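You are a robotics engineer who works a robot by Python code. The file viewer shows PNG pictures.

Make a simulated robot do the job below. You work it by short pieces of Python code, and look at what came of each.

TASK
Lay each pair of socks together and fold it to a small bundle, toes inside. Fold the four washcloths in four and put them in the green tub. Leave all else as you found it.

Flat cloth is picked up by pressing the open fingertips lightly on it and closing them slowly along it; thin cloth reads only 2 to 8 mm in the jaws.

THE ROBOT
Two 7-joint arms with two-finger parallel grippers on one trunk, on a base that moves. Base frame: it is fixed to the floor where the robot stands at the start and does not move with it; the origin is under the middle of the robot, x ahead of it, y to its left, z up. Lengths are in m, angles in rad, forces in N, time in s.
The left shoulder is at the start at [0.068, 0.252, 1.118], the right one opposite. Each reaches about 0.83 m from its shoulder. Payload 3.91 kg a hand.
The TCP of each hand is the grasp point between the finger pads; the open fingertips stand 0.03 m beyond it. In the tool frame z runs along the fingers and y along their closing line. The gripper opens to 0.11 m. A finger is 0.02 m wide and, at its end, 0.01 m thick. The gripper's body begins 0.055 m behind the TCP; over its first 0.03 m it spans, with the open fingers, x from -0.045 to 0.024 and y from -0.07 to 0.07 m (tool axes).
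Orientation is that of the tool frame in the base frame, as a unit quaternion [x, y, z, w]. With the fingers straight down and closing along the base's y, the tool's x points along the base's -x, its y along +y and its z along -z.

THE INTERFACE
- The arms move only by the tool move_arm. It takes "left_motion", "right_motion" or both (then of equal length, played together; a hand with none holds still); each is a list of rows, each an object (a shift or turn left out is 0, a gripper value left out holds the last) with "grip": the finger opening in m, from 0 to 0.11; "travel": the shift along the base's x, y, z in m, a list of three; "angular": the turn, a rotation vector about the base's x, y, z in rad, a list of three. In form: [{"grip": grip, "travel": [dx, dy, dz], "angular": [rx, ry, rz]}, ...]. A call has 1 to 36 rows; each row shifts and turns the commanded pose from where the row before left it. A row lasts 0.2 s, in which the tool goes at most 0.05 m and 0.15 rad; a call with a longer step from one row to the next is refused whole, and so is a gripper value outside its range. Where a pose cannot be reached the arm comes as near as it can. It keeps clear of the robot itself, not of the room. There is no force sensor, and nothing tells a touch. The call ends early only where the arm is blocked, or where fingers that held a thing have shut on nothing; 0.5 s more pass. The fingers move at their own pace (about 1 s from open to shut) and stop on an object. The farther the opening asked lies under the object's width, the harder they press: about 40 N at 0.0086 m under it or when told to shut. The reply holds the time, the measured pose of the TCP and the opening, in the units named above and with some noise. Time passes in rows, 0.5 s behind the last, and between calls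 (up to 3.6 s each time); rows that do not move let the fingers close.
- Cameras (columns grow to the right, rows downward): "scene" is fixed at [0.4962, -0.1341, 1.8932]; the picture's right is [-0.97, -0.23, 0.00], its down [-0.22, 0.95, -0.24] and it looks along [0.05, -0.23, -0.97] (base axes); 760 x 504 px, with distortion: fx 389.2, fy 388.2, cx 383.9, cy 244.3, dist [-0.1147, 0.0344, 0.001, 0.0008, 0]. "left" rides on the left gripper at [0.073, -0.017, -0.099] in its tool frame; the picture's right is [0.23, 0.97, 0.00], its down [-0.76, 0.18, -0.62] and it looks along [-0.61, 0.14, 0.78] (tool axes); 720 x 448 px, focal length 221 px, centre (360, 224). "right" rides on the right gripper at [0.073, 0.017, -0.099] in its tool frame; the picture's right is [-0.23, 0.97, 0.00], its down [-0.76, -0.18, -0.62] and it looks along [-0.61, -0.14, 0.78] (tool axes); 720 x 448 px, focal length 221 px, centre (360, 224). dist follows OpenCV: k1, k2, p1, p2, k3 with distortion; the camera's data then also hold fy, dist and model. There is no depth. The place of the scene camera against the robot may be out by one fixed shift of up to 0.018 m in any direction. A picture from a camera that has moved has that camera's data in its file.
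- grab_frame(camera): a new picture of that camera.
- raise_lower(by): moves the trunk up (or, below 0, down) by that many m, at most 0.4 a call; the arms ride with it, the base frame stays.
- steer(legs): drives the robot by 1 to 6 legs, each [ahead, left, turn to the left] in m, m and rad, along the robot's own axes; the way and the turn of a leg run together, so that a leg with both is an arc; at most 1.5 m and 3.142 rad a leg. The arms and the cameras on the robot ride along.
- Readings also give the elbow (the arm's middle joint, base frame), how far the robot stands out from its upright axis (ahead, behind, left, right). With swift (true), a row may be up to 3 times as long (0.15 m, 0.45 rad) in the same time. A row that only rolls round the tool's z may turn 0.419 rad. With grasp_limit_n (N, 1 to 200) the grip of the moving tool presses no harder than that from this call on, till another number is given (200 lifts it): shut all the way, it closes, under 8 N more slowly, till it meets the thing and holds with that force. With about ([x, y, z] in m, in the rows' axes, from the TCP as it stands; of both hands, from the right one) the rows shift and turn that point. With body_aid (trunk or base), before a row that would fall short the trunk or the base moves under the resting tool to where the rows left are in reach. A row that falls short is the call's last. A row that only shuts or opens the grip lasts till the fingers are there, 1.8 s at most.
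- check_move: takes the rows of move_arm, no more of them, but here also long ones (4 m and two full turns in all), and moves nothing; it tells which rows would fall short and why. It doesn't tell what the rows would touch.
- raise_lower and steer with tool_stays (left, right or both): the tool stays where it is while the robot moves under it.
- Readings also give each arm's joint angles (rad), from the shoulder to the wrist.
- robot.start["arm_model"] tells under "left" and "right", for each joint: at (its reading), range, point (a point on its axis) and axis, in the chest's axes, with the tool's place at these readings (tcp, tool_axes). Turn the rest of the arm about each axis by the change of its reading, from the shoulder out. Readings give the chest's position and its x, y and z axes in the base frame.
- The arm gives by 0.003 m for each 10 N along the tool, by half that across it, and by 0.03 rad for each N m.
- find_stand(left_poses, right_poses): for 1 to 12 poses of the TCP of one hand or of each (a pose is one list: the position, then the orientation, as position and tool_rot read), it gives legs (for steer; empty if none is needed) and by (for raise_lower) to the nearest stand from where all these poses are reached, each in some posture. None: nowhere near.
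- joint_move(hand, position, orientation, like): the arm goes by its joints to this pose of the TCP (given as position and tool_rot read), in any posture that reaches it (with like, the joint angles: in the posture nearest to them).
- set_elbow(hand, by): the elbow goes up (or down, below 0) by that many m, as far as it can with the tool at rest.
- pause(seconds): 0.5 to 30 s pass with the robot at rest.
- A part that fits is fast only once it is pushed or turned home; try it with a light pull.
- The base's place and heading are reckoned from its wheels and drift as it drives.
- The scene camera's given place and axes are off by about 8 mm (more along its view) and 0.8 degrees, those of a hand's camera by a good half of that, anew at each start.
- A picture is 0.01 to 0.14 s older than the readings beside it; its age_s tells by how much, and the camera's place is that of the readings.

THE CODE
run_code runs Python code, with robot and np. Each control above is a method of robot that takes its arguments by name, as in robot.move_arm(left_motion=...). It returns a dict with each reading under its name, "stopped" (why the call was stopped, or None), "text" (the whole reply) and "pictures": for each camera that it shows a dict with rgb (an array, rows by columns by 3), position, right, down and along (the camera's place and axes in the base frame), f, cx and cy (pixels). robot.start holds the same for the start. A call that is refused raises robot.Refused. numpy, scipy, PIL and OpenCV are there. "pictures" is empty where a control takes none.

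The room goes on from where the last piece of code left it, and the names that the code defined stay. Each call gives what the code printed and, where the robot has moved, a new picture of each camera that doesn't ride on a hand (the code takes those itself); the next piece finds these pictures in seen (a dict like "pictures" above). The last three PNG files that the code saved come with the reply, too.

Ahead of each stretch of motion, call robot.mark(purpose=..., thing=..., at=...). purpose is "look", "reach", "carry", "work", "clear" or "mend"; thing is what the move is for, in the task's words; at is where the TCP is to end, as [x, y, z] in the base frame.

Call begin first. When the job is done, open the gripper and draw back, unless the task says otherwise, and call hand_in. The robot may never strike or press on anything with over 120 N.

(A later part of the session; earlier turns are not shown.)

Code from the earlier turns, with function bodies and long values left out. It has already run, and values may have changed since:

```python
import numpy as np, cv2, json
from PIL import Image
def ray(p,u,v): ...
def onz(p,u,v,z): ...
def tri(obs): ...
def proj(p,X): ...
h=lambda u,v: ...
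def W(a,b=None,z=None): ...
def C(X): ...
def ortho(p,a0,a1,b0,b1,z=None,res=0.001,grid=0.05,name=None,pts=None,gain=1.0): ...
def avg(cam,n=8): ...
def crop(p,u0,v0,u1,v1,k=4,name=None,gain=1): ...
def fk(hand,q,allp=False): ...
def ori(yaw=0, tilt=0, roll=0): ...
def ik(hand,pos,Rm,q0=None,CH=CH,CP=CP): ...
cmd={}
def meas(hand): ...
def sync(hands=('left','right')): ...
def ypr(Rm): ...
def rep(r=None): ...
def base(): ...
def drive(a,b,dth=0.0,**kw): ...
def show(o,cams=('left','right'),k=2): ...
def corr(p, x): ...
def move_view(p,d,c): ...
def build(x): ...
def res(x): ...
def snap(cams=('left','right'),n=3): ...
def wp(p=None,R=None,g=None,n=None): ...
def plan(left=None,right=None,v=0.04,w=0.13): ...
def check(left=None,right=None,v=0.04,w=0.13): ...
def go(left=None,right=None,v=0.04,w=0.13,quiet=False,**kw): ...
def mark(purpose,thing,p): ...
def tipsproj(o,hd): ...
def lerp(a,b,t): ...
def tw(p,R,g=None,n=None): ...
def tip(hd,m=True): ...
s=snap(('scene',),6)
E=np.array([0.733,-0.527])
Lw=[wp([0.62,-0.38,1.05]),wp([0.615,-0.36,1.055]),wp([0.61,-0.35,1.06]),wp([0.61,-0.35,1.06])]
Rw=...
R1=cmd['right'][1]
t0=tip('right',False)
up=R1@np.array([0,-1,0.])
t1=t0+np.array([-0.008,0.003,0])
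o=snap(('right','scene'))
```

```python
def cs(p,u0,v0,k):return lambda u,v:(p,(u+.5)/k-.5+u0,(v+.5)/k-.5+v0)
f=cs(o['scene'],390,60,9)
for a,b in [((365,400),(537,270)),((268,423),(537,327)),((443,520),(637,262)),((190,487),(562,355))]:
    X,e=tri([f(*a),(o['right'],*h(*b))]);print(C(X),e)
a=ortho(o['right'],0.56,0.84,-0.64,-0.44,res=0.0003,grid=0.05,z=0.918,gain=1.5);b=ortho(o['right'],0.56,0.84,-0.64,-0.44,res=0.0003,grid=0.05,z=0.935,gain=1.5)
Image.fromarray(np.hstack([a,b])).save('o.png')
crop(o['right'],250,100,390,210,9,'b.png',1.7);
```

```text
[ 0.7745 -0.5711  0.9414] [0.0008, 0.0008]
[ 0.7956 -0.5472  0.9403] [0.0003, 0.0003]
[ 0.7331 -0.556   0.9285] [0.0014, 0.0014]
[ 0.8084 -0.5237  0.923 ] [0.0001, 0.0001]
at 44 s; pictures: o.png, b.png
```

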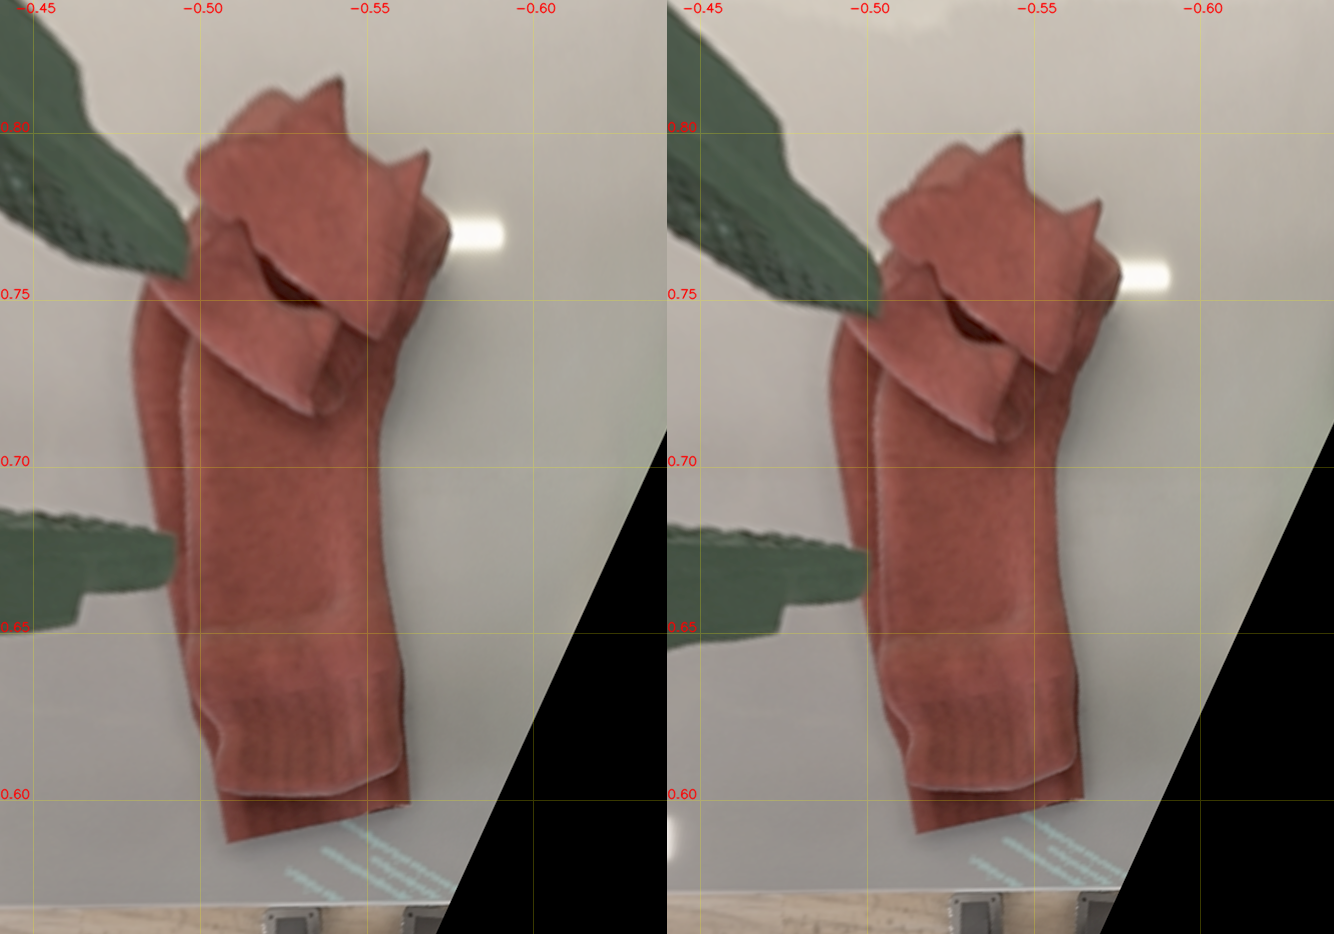

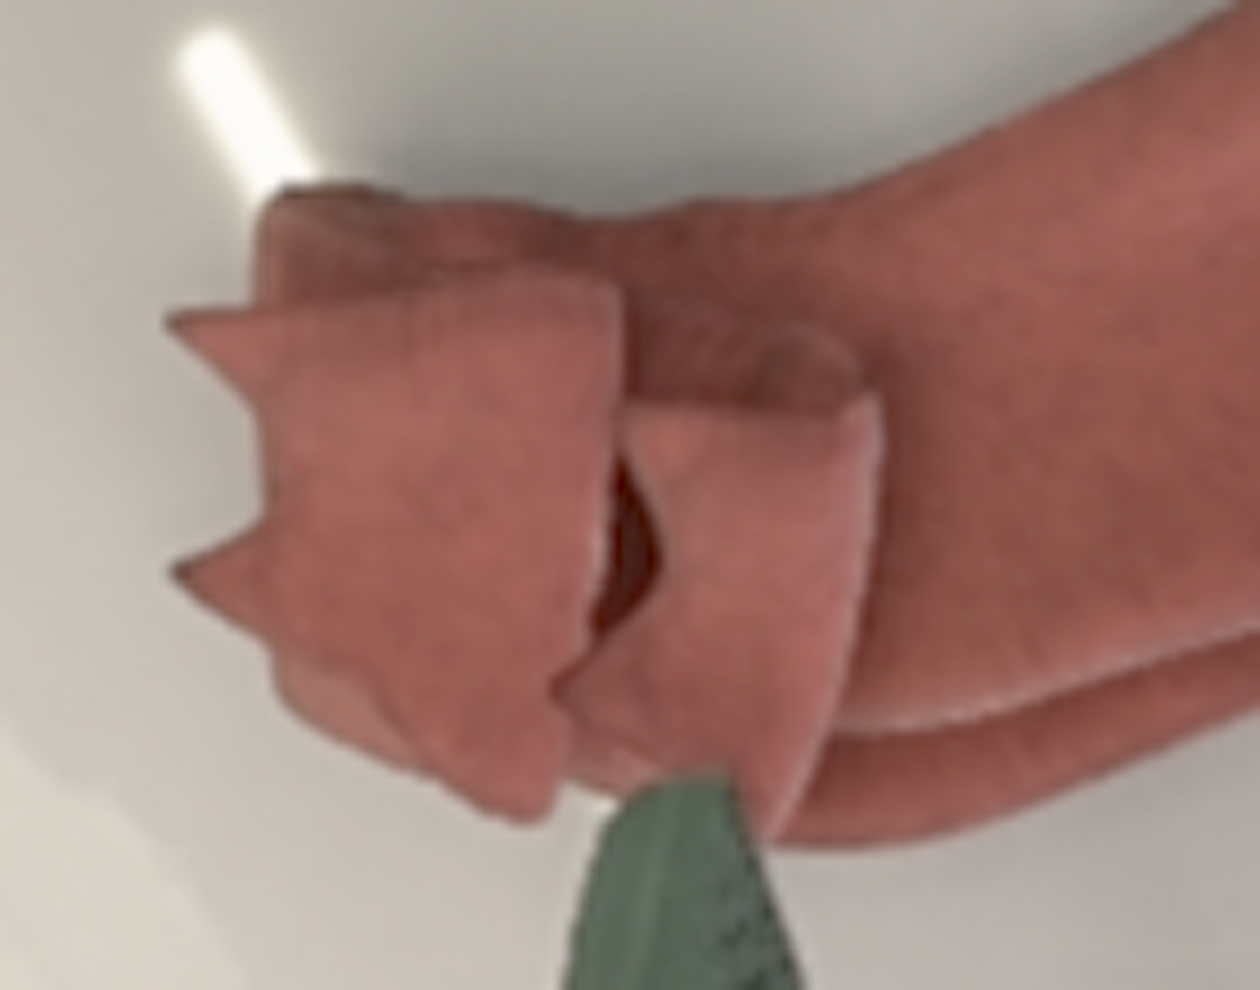

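```python
mark('mend','red socks',[0.70,-0.52,0.966])
Rs=ori(60,0,18)
Rw=[tw([0.76,-0.555,0.985],ori(66,0,5),0.01,n=3),tw([0.803,-0.572,0.965],Rs,0.0,n=3),tw([0.803,-0.571,0.933],Rs,n=2),tw([0.775,-0.552,0.934],Rs,n=2),tw([0.745,-0.537,0.939],ori(64,0,10),n=2),tw([0.705,-0.522,0.934],ori(70,0,0),n=3),tw([0.685,-0.52,0.95],ori(74,0,0),n=1),tw([0.66,-0.525,0.995],ori(85,0,0),0.02,n=3)]
check(right=Rw)
go(right=Rw)
o=snap(('right','scene'));show(o,('right',));crop(o['scene'],390,60,490,170,9,'a.png',1.4);
```

```text
20 rows: every row is in reach
t 48.0 stopped None
  left [ 0.6095 -0.3496  1.0605] [-83.3  -0.2  -0.1] w 0.0458 err [-0.0005  0.0004  0.0005] q [ 2.32  0.36 -1.41  2.    1.9  -1.69  0.23]
  right [ 0.6598 -0.5241  1.0255] [84.8  0.2 -0.3] w 0.0199 err [-0.0002  0.0009  0.0005] q [ 2.52  0.65 -1.78  2.04  1.91 -1.47 -0.15]
at 48 s; pictures: scene, r.png, a.png
```

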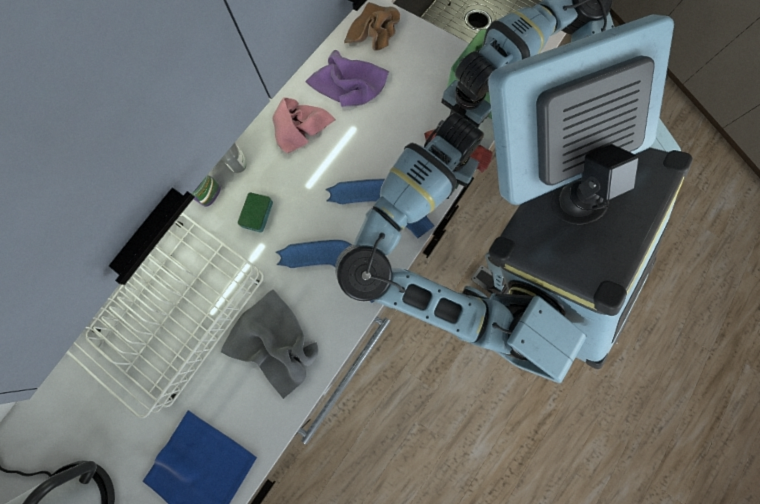

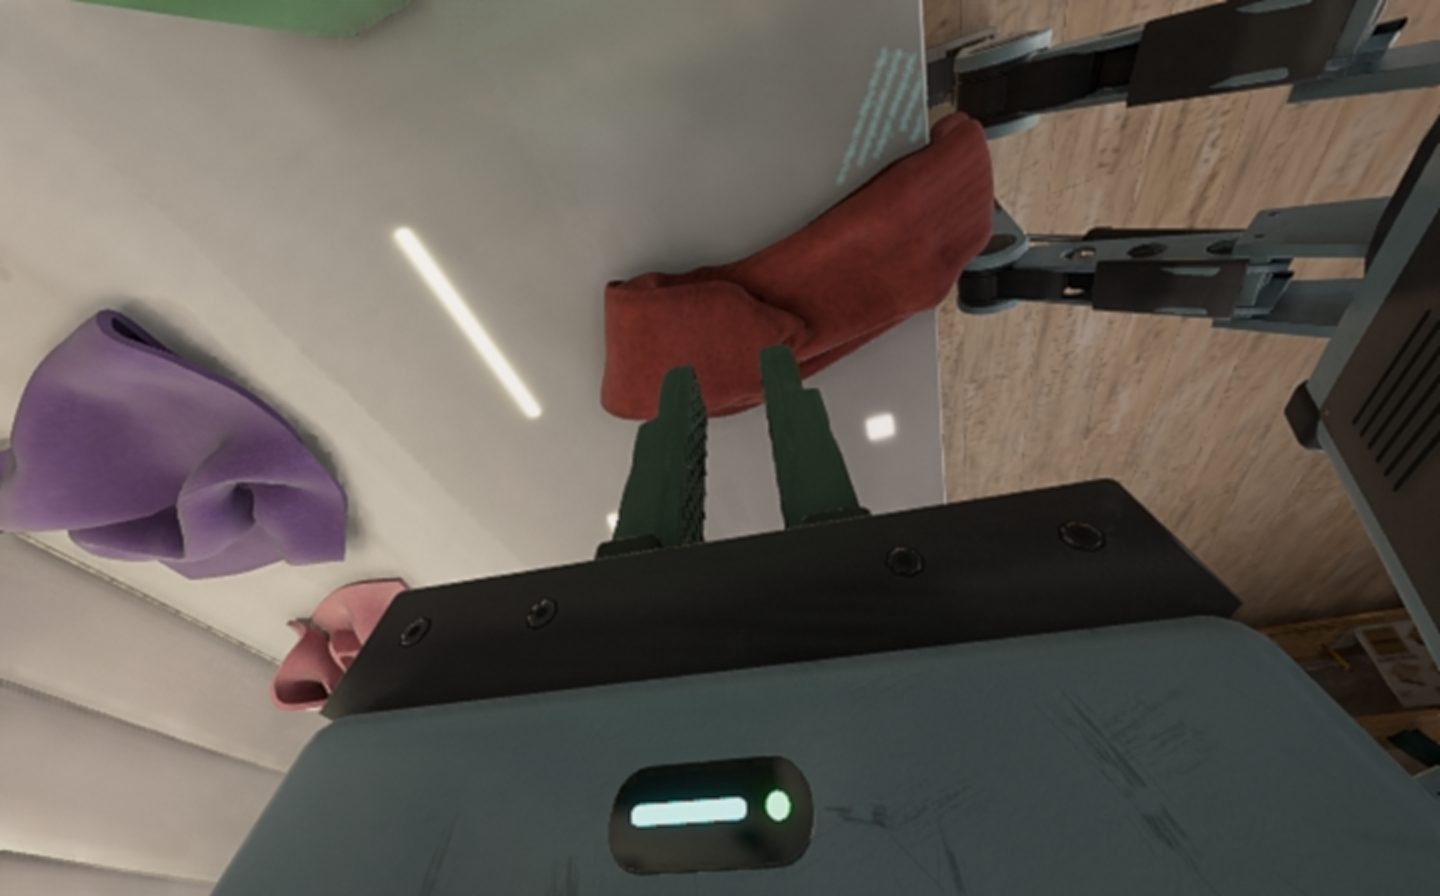

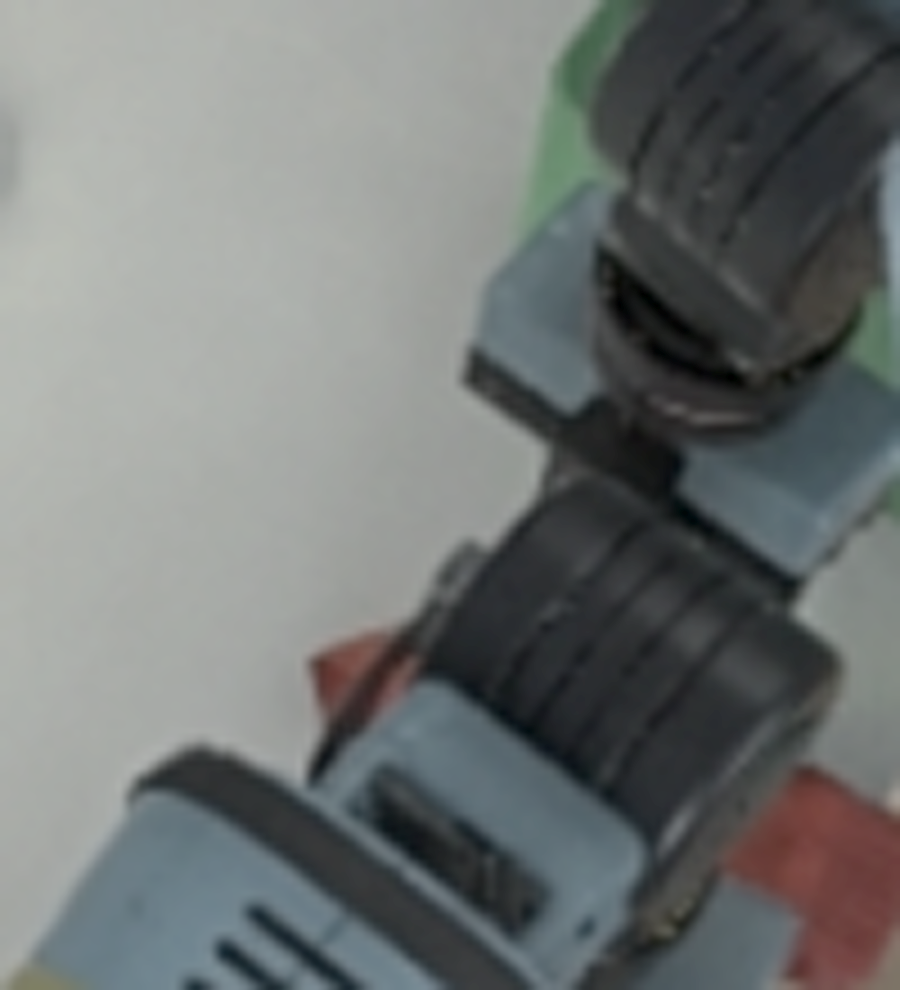

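```python
o=snap(('right','left'))
a=ortho(o['right'],0.50,0.78,-0.62,-0.42,res=0.0003,grid=0.05,z=0.92,gain=1.5);b=ortho(o['left'],0.50,0.78,-0.62,-0.42,res=0.0003,grid=0.05,z=0.92,gain=1.5)
Image.fromarray(np.hstack([a,b])).save('o.png')
crop(o['right'],290,45,510,220,7,'b.png',1.7);show(o,('left',))
```

```text
at 48 s; pictures: o.png, b.png, l.png
```

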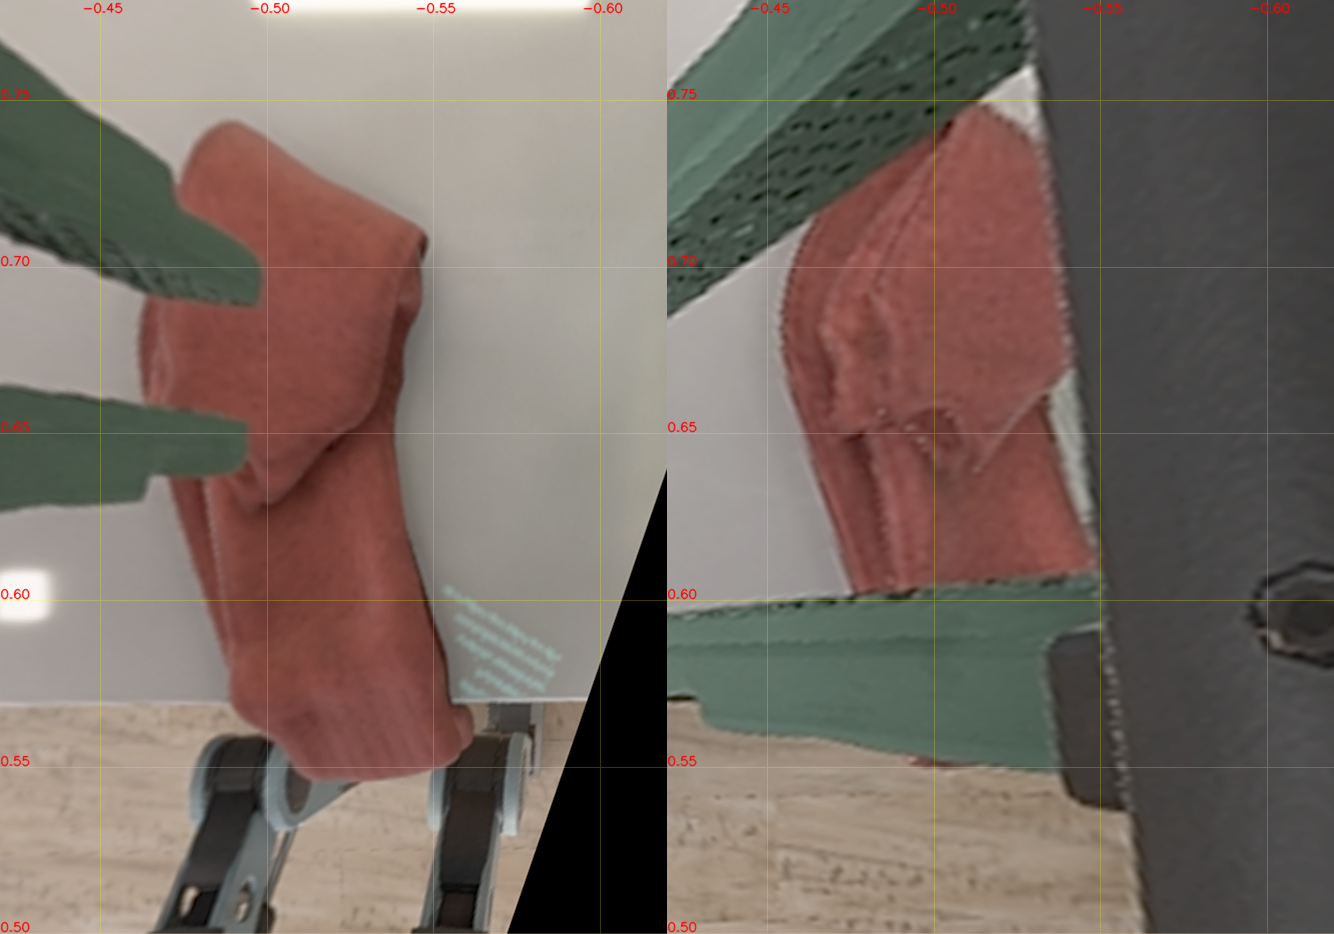

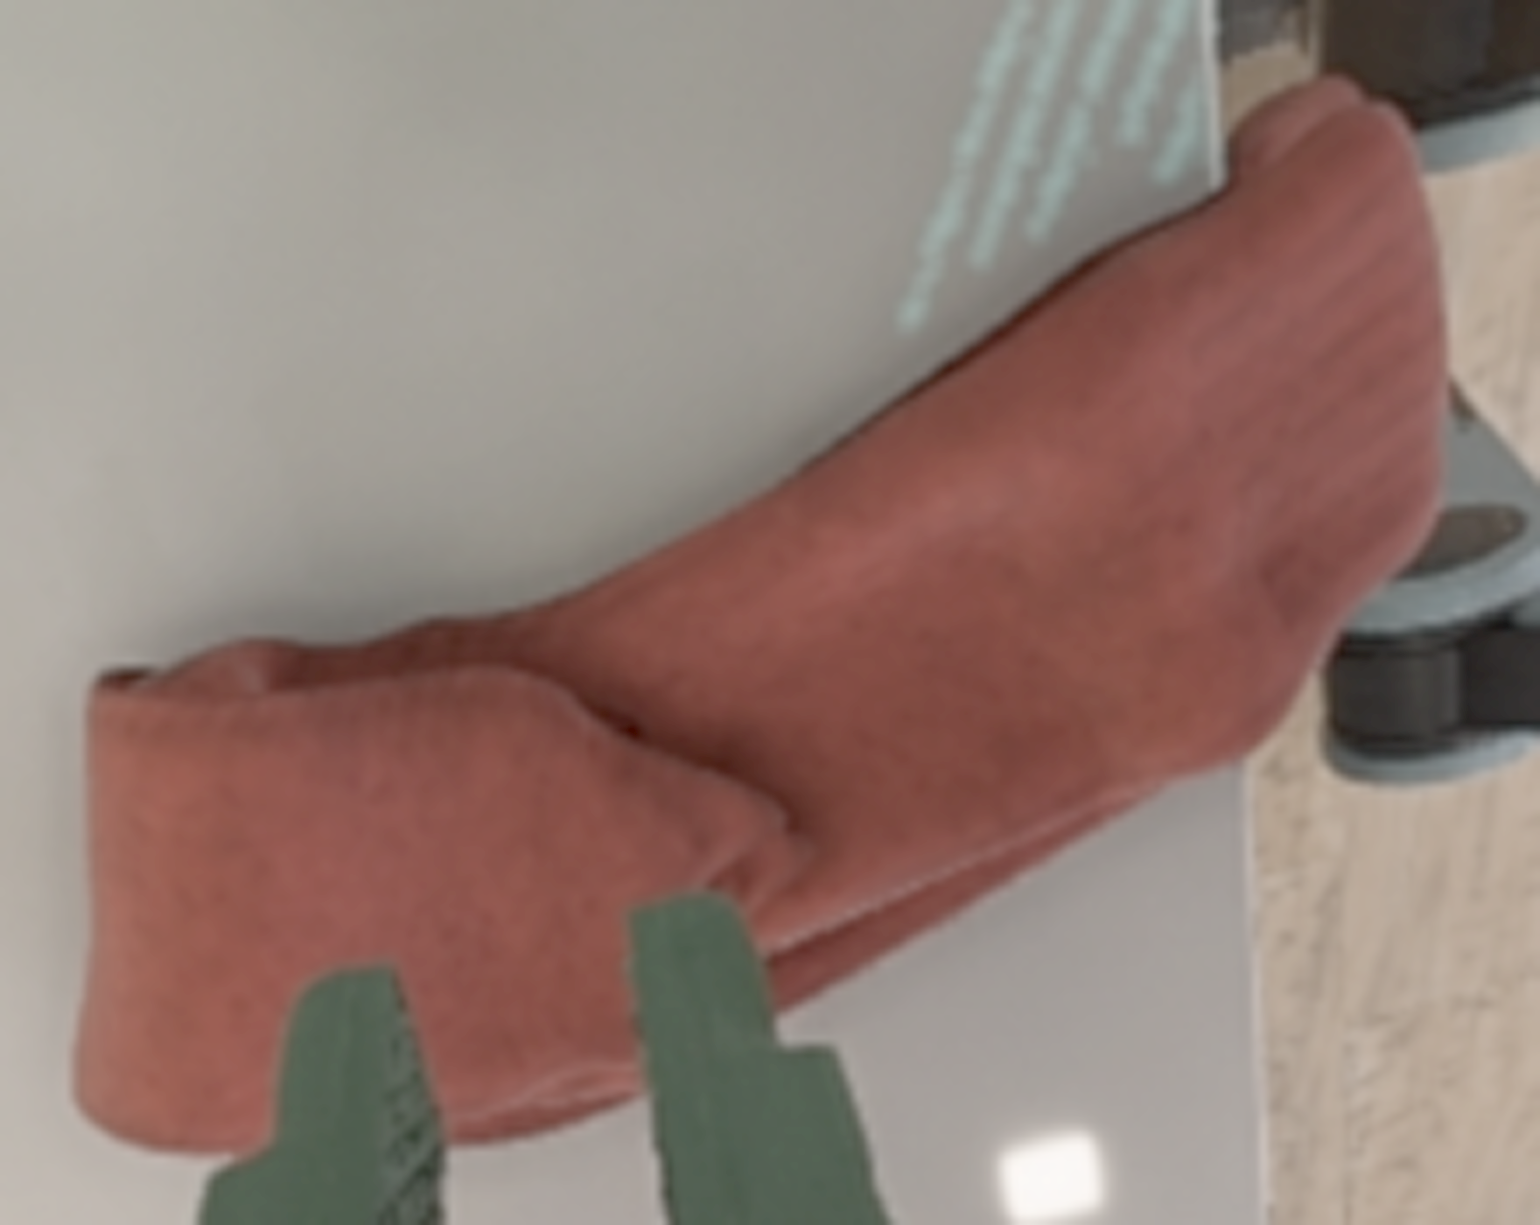

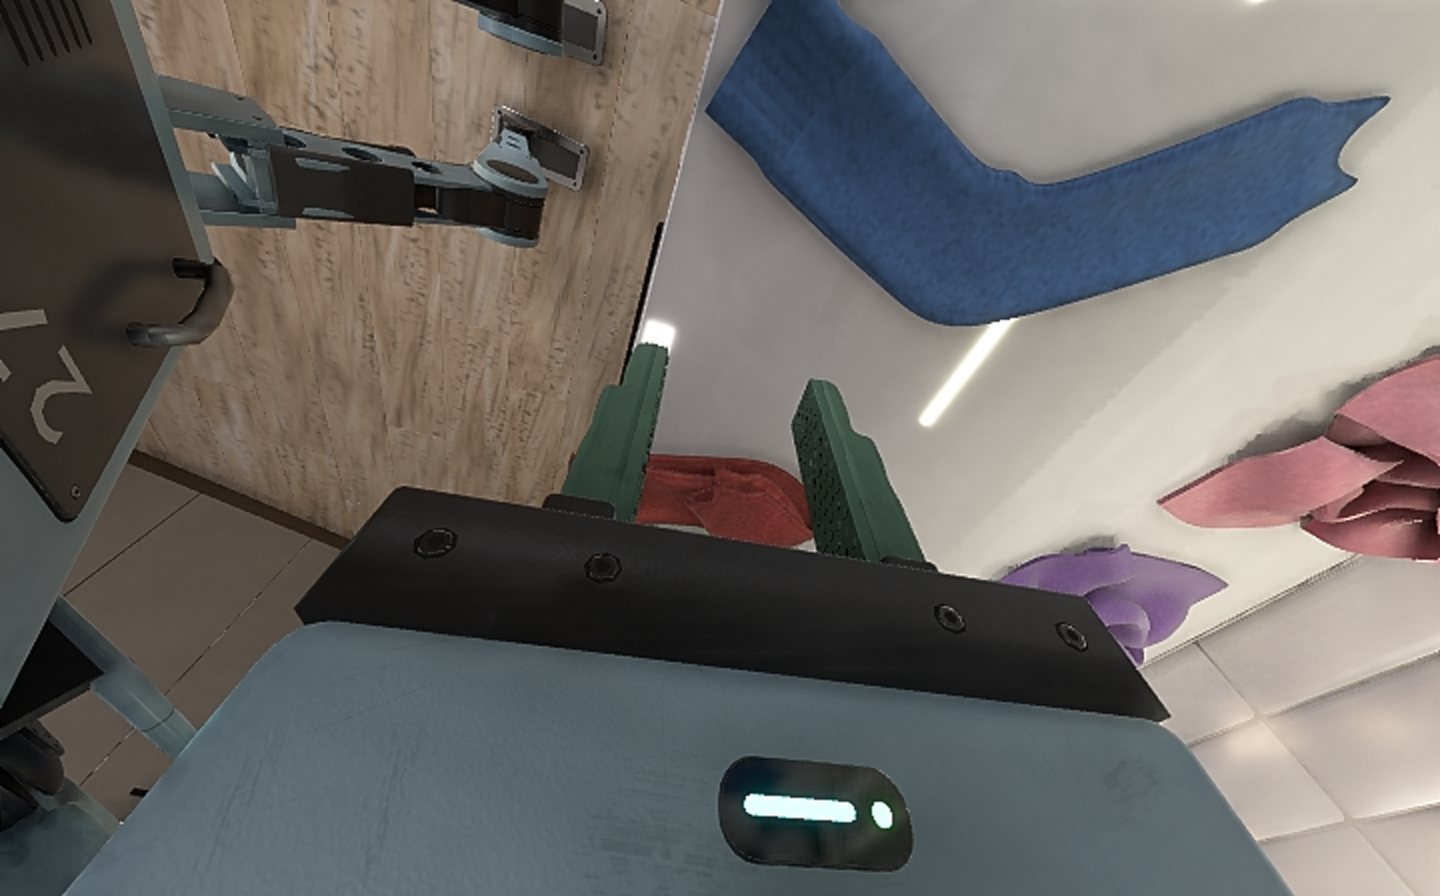

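```python
mark('mend','red socks',[0.745,-0.533,0.951])
Rs=ori(90)
go(right=[tw([0.667,-0.503,0.94],Rs,0.025,n=2),tw([0.667,-0.503,0.9205],n=2,R=Rs)])
print(tip('right'))
```

```text
t 49.3 stopped None
  left [ 0.6093 -0.3494  1.0606] [-83.3  -0.1  -0.1] w 0.0458 err [-0.0007  0.0006  0.0006] q [ 2.32  0.36 -1.41  2.    1.9  -1.69  0.23]
  right [ 0.6669 -0.5009  0.9522] [90.   0.2 -0.1] w 0.0251 err [-0.0001  0.0021  0.0017] q [ 2.38  0.57 -1.86  2.03  1.76 -1.35 -0.18]
[ 0.6669 -0.5008  0.9222]
at 49 s; pictures: scene
```

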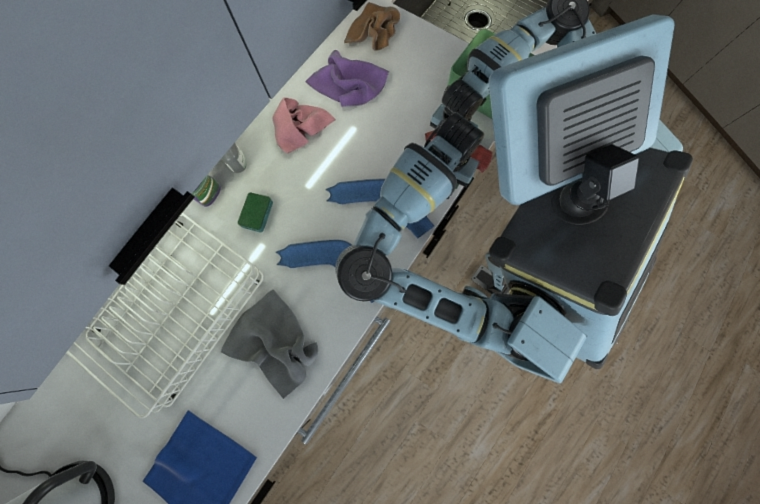

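```python
go(right=[tw([0.747,-0.533,0.9205],ori(86),n=6),tw([0.747,-0.533,0.95],ori(86),n=2),tw([0.70,-0.545,0.975],ori(92),0.03,n=2),tw([0.64,-0.555,0.965],ori(98,0,-6),0.035,n=2)])
o=snap(('right',));show(o,('right',))
ortho(o['right'],0.56,0.84,-0.64,-0.44,res=0.0003,grid=0.05,z=0.918,gain=1.5,name='o.png');
```

```text
t 52.3 stopped None
  left [ 0.6096 -0.3493  1.0605] [-83.3  -0.1  -0.1] w 0.0458 err [-0.0004  0.0007  0.0005] q [ 2.32  0.36 -1.41  2.    1.9  -1.69  0.23]
  right [ 0.6364 -0.5538  0.9948] [98.2 -0.1 -6.2] w 0.035 err [-0.0005  0.0016 -0.    ] q [ 2.49  0.79 -1.82  2.25  1.74 -1.4  -0.3 ]
at 52 s; pictures: scene, r.png, o.png
```

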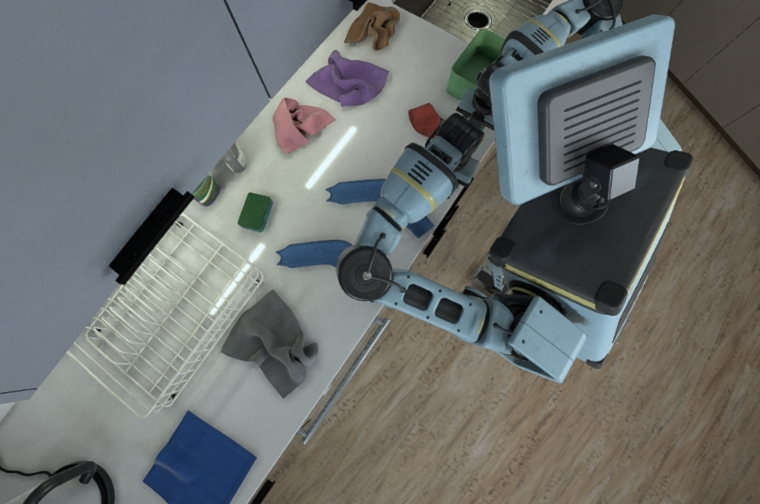

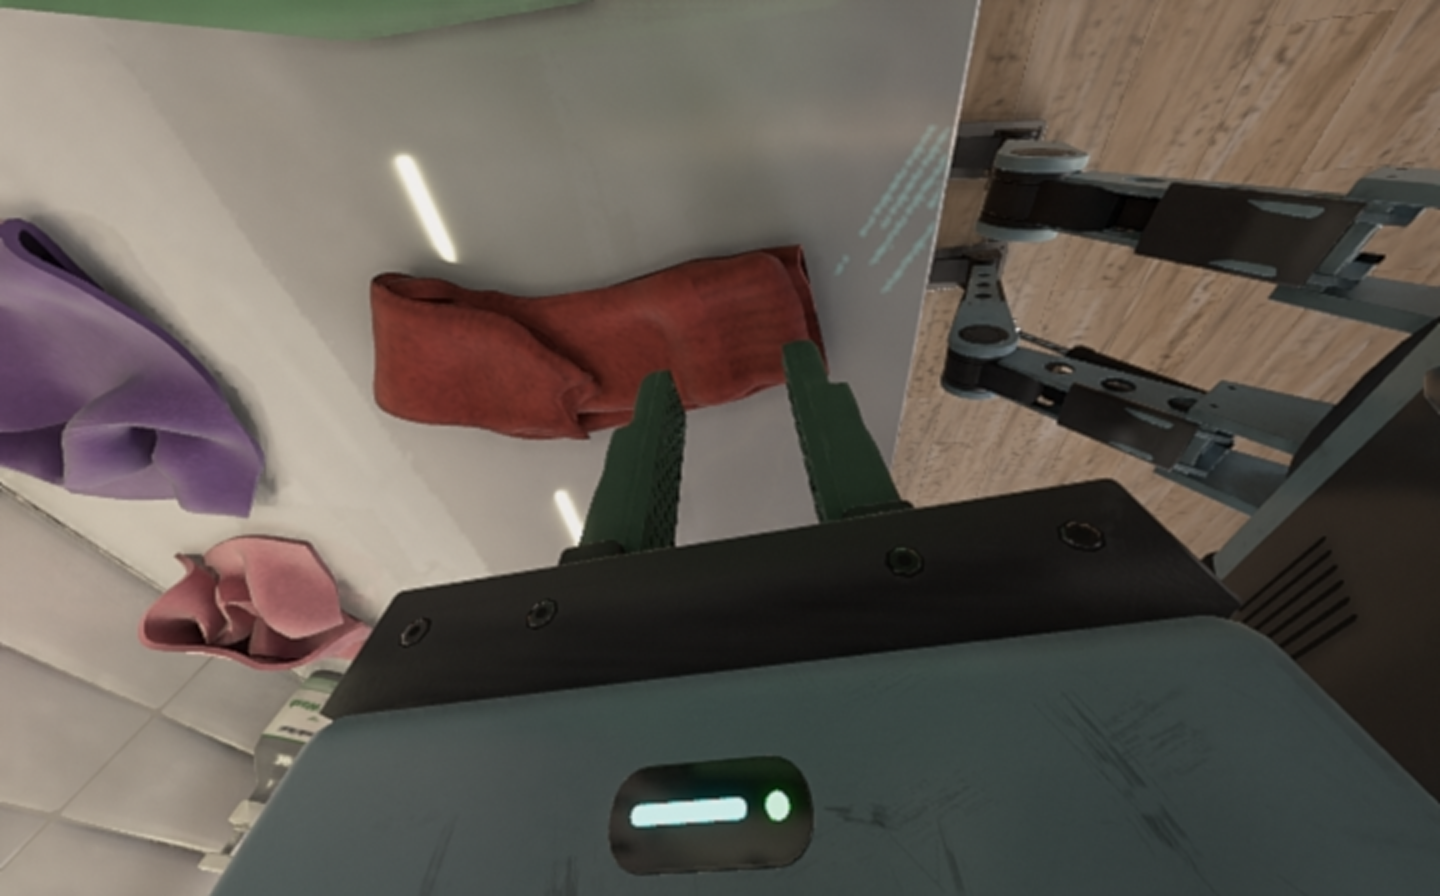

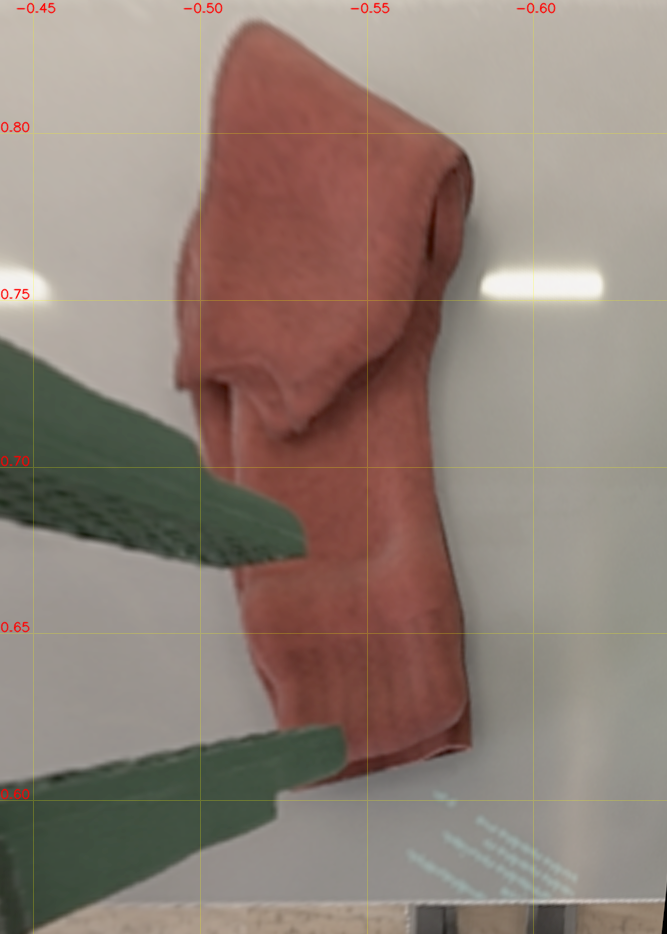

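```python
uc=np.array([np.cos(.21),np.sin(.21)]);cuff=np.array([0.609,-0.554])
c0=cuff+0.0135*uc;R0=ori(102,0,-7)
mark('reach','red socks',[*c0,0.942])
go(right=[tw([*c0,0.928],R0,n=2),tw([*c0,0.912],R0,n=2)]);print(tip('right'))
oa=snap(('right',))
mark('work','red socks',[0.78,-0.55,0.975])
c1=c0+0.008*uc
go(right=[tw([*c1,0.9125],R0,0.0,n=8),wp(n=2)]);print(tip('right'))
ob=snap(('right',))
Image.fromarray(np.vstack([crop(oa['right'],260,110,480,260,5,gain=1.6),crop(ob['right'],260,110,480,260,5,gain=1.6)])).save('a.png')
```

```text
t 53.4 stopped None
  left [ 0.6088 -0.3495  1.0608] [-83.3  -0.2  -0. ] w 0.0458 err [-0.0012  0.0005  0.0008] q [ 2.32  0.36 -1.41  2.    1.89 -1.69  0.23]
  right [ 0.6185 -0.5505  0.9471] [102.    0.3  -7.1] w 0.0348 err [-0.0001  0.0014  0.0053] q [ 2.41  0.79 -1.89  2.34  1.58 -1.32 -0.26]
[ 0.6221 -0.5496  0.9173]
t 55.5 stopped None
  left [ 0.6088 -0.3494  1.0607] [-83.3  -0.1  -0.1] w 0.0458 err [-0.0012  0.0006  0.0007] q [ 2.32  0.36 -1.41  2.    1.89 -1.69  0.23]
  right [ 0.6258 -0.5489  0.9463] [102.3   0.1  -7.3] w 0.0065 err [-0.0006  0.0013  0.004 ] q [ 2.41  0.78 -1.89  2.32  1.58 -1.32 -0.28]
[ 0.6295 -0.5481  0.9165]
at 56 s; pictures: scene, a.png
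```

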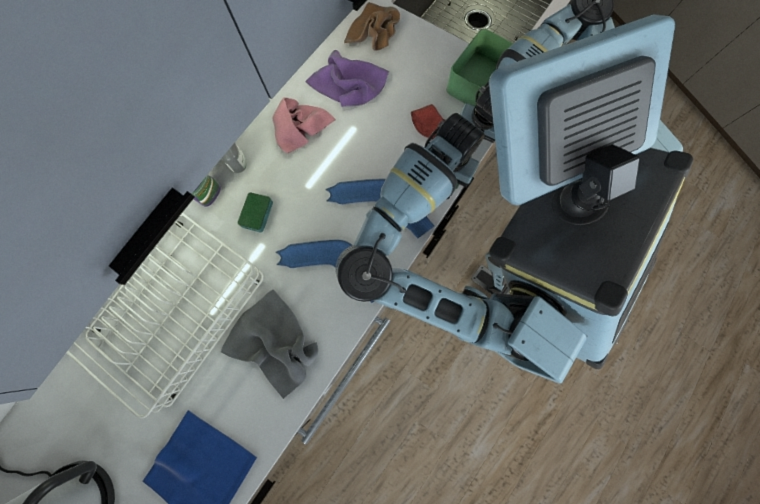

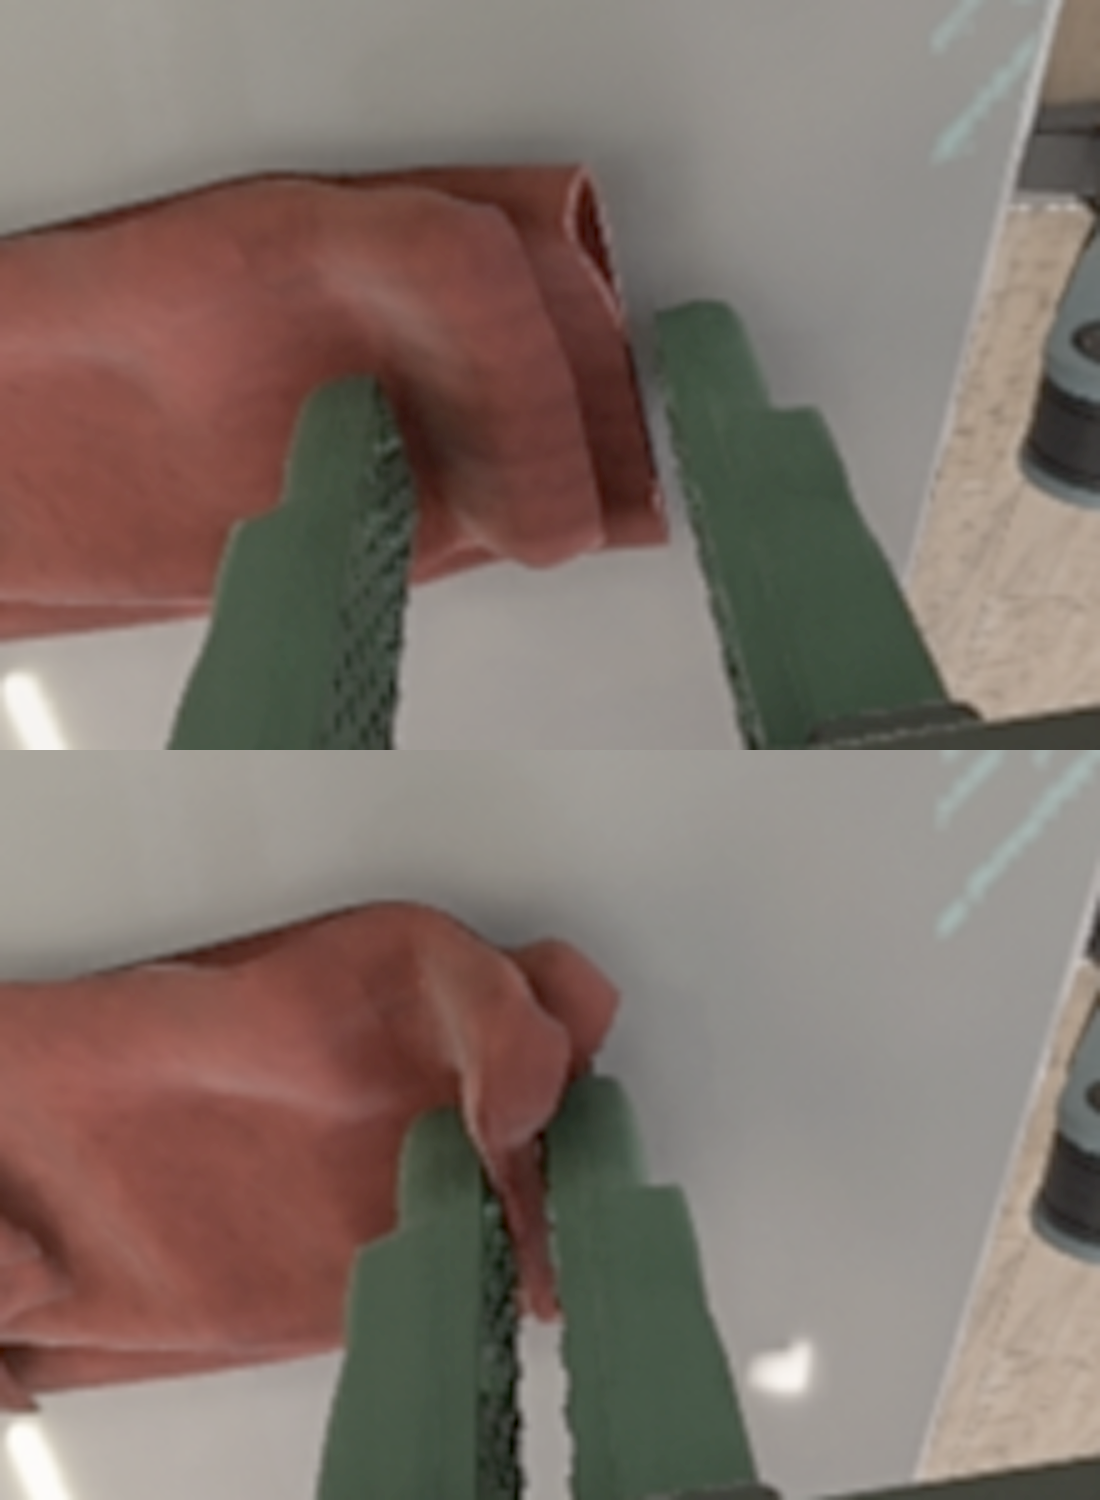

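```python
Rw=[tw([0.638,-0.547,0.94],ori(101,0,-3),n=2),tw([0.657,-0.543,0.965],ori(99,0,3),n=2),tw([0.69,-0.538,0.982],ori(96,0,12),n=2),tw([0.725,-0.533,0.978],ori(92,0,22),n=2),tw([0.748,-0.531,0.962],ori(89,0,30),n=2),tw([0.757,-0.530,0.947],ori(88,0,33),n=2)]
check(right=Rw)
go(right=Rw)
o=snap(('left','right','scene'));show(o,('right',));crop(o['scene'],390,60,490,170,9,'a.png',1.4);crop(o['left'],300,190,460,300,8,'b.png',1.6);
```

```text
12 rows: every row is in reach
t 58.3 stopped None
  left [ 0.6097 -0.3495  1.0605] [-83.3  -0.2  -0.1] w 0.0458 err [-0.0003  0.0005  0.0005] q [ 2.32  0.36 -1.41  2.    1.89 -1.69  0.23]
  right [ 0.774  -0.529   0.9718] [88.  0. 33.] w 0.004 err [ 0.0007  0.0015 -0.0004] q [ 2.22  0.3  -1.84  1.05  2.21 -1.87 -0.79]
at 58 s; pictures: scene, r.png, a.png, b.png
```

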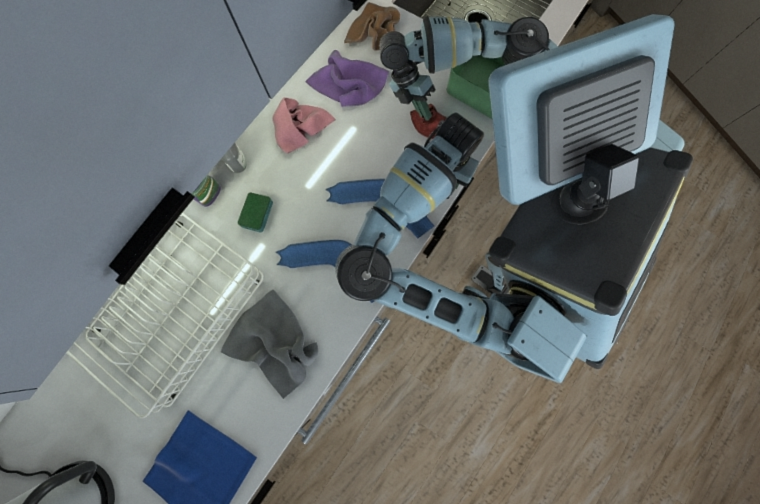

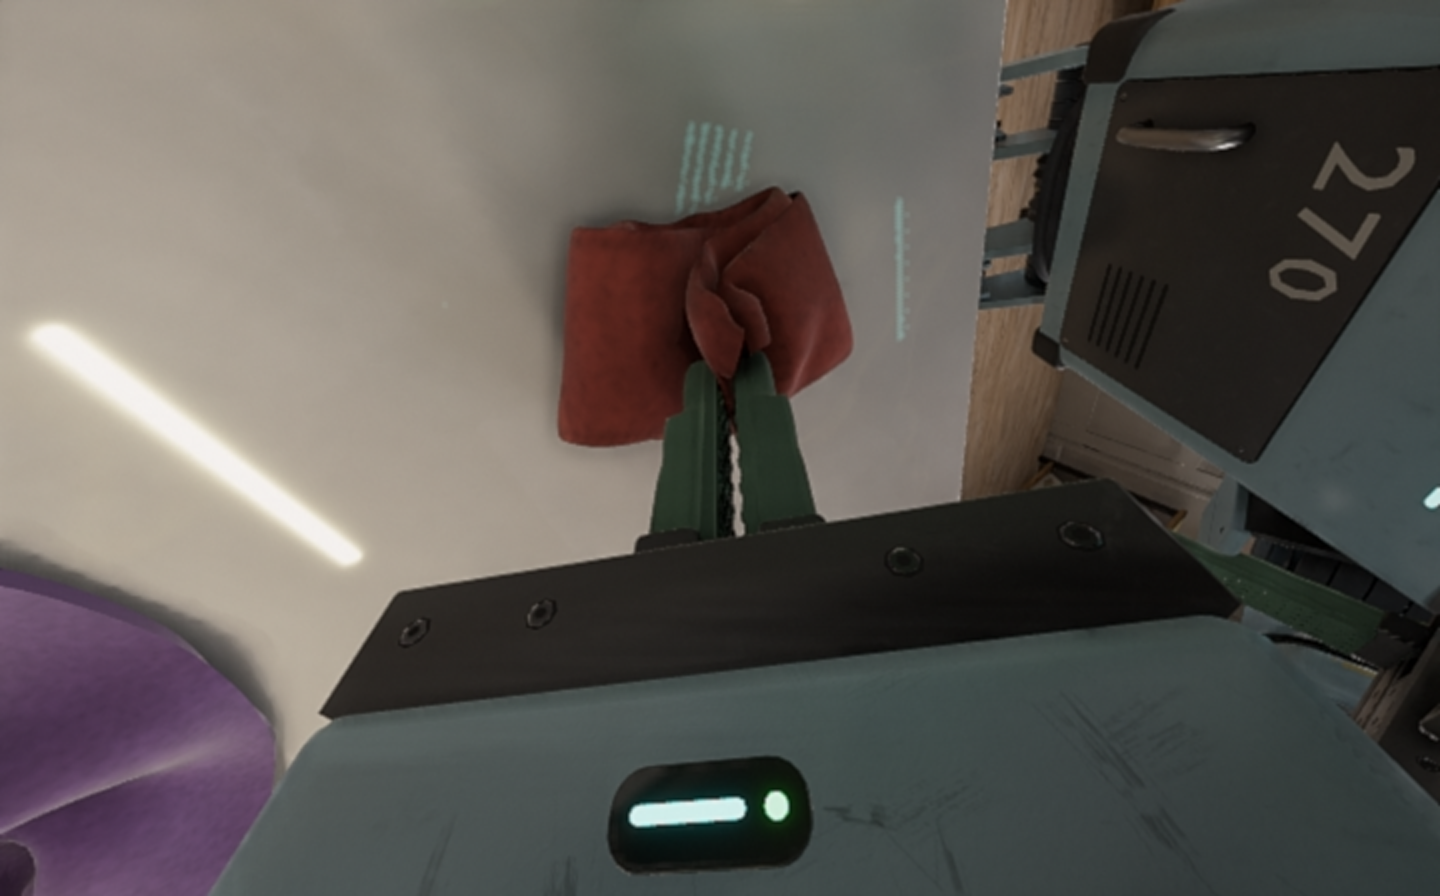

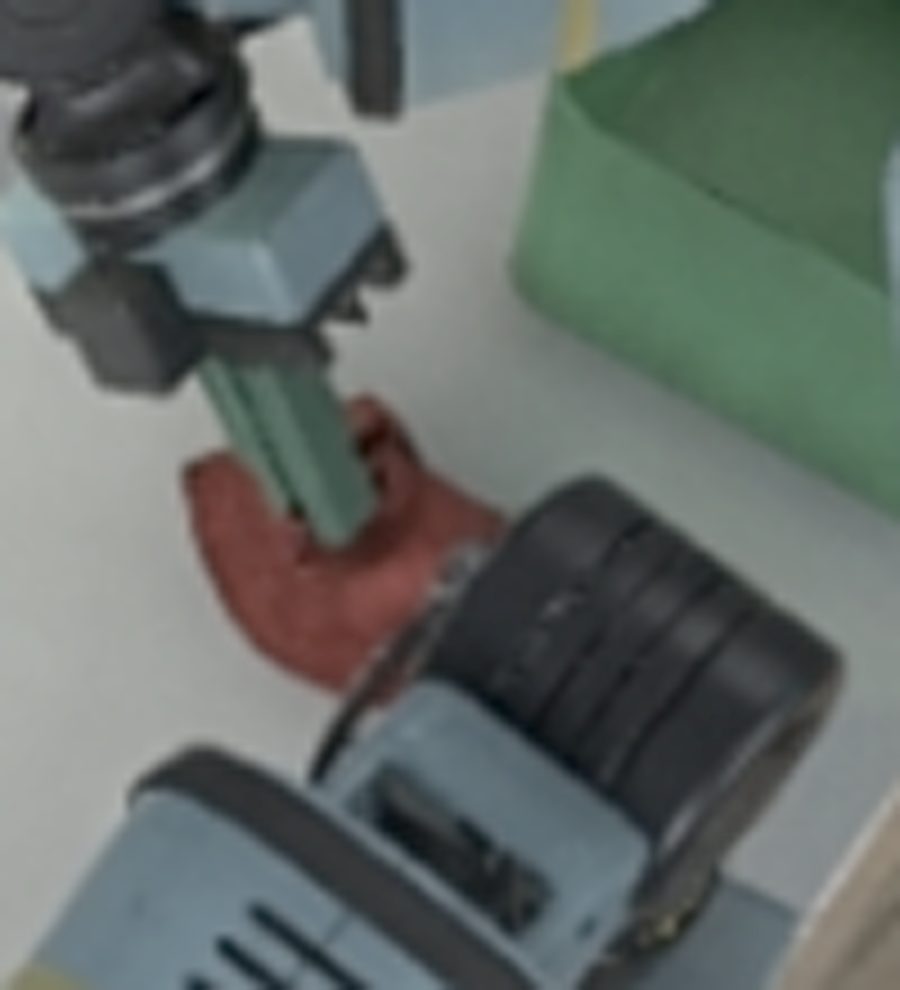

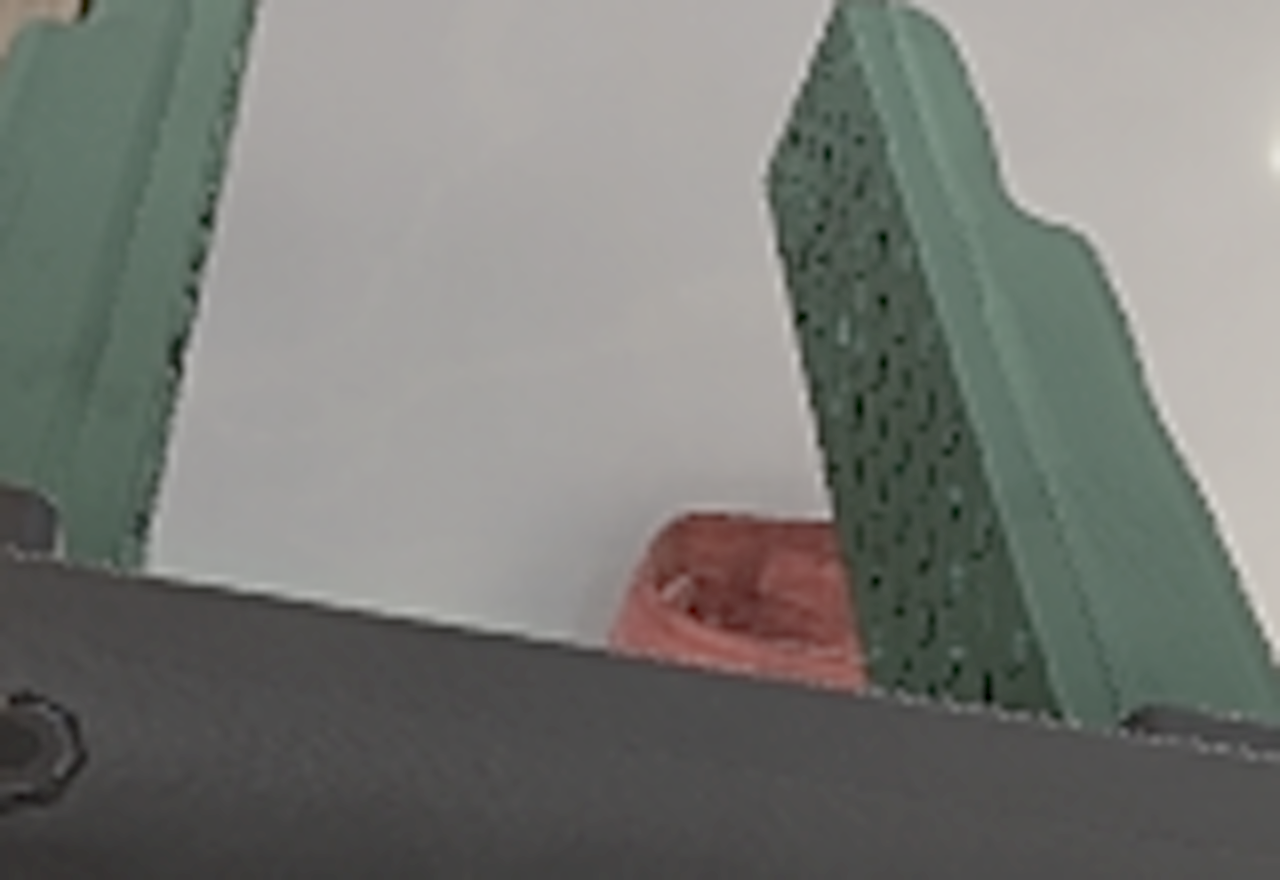

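```python
R1=ori(86,0,33)
go(right=[tw([0.776,-0.533,0.942],R1,n=2)],quiet=True)
mark('clear','red socks',[0.78,-0.52,1.03])
t1=np.array([0.778,-0.533,0.942]);up=R1@np.array([0,1,0.]);print(up)
go(right=[tw(t1+0.012*up,R1,0.032,n=3),tw(t1+0.012*up-0.035*R1[:,2]+[0.01,0,0],R1,n=2),tw([0.78,-0.51,1.01],ori(75,0,10),0.04,n=3)])
o=snap(('left','right','scene'));show(o,('right',));crop(o['scene'],390,60,490,170,9,'a.png',1.4);crop(o['left'],300,190,460,300,8,'b.png',1.6);
```

```text
[-0.8366  0.0585  0.5446]
t 61.9 stopped None
  left [ 0.6095 -0.3495  1.0605] [-83.3  -0.2  -0.1] w 0.0458 err [-0.0005  0.0005  0.0005] q [ 2.32  0.36 -1.41  2.    1.9  -1.69  0.23]
  right [ 0.7849 -0.5099  1.0401] [75.1  0.1  9.6] w 0.0409 err [-0.0001  0.0014  0.0006] q [ 2.46  0.4  -1.86  1.35  2.1  -1.59 -0.43]
at 62 s; pictures: scene, r.png, a.png, b.png
```

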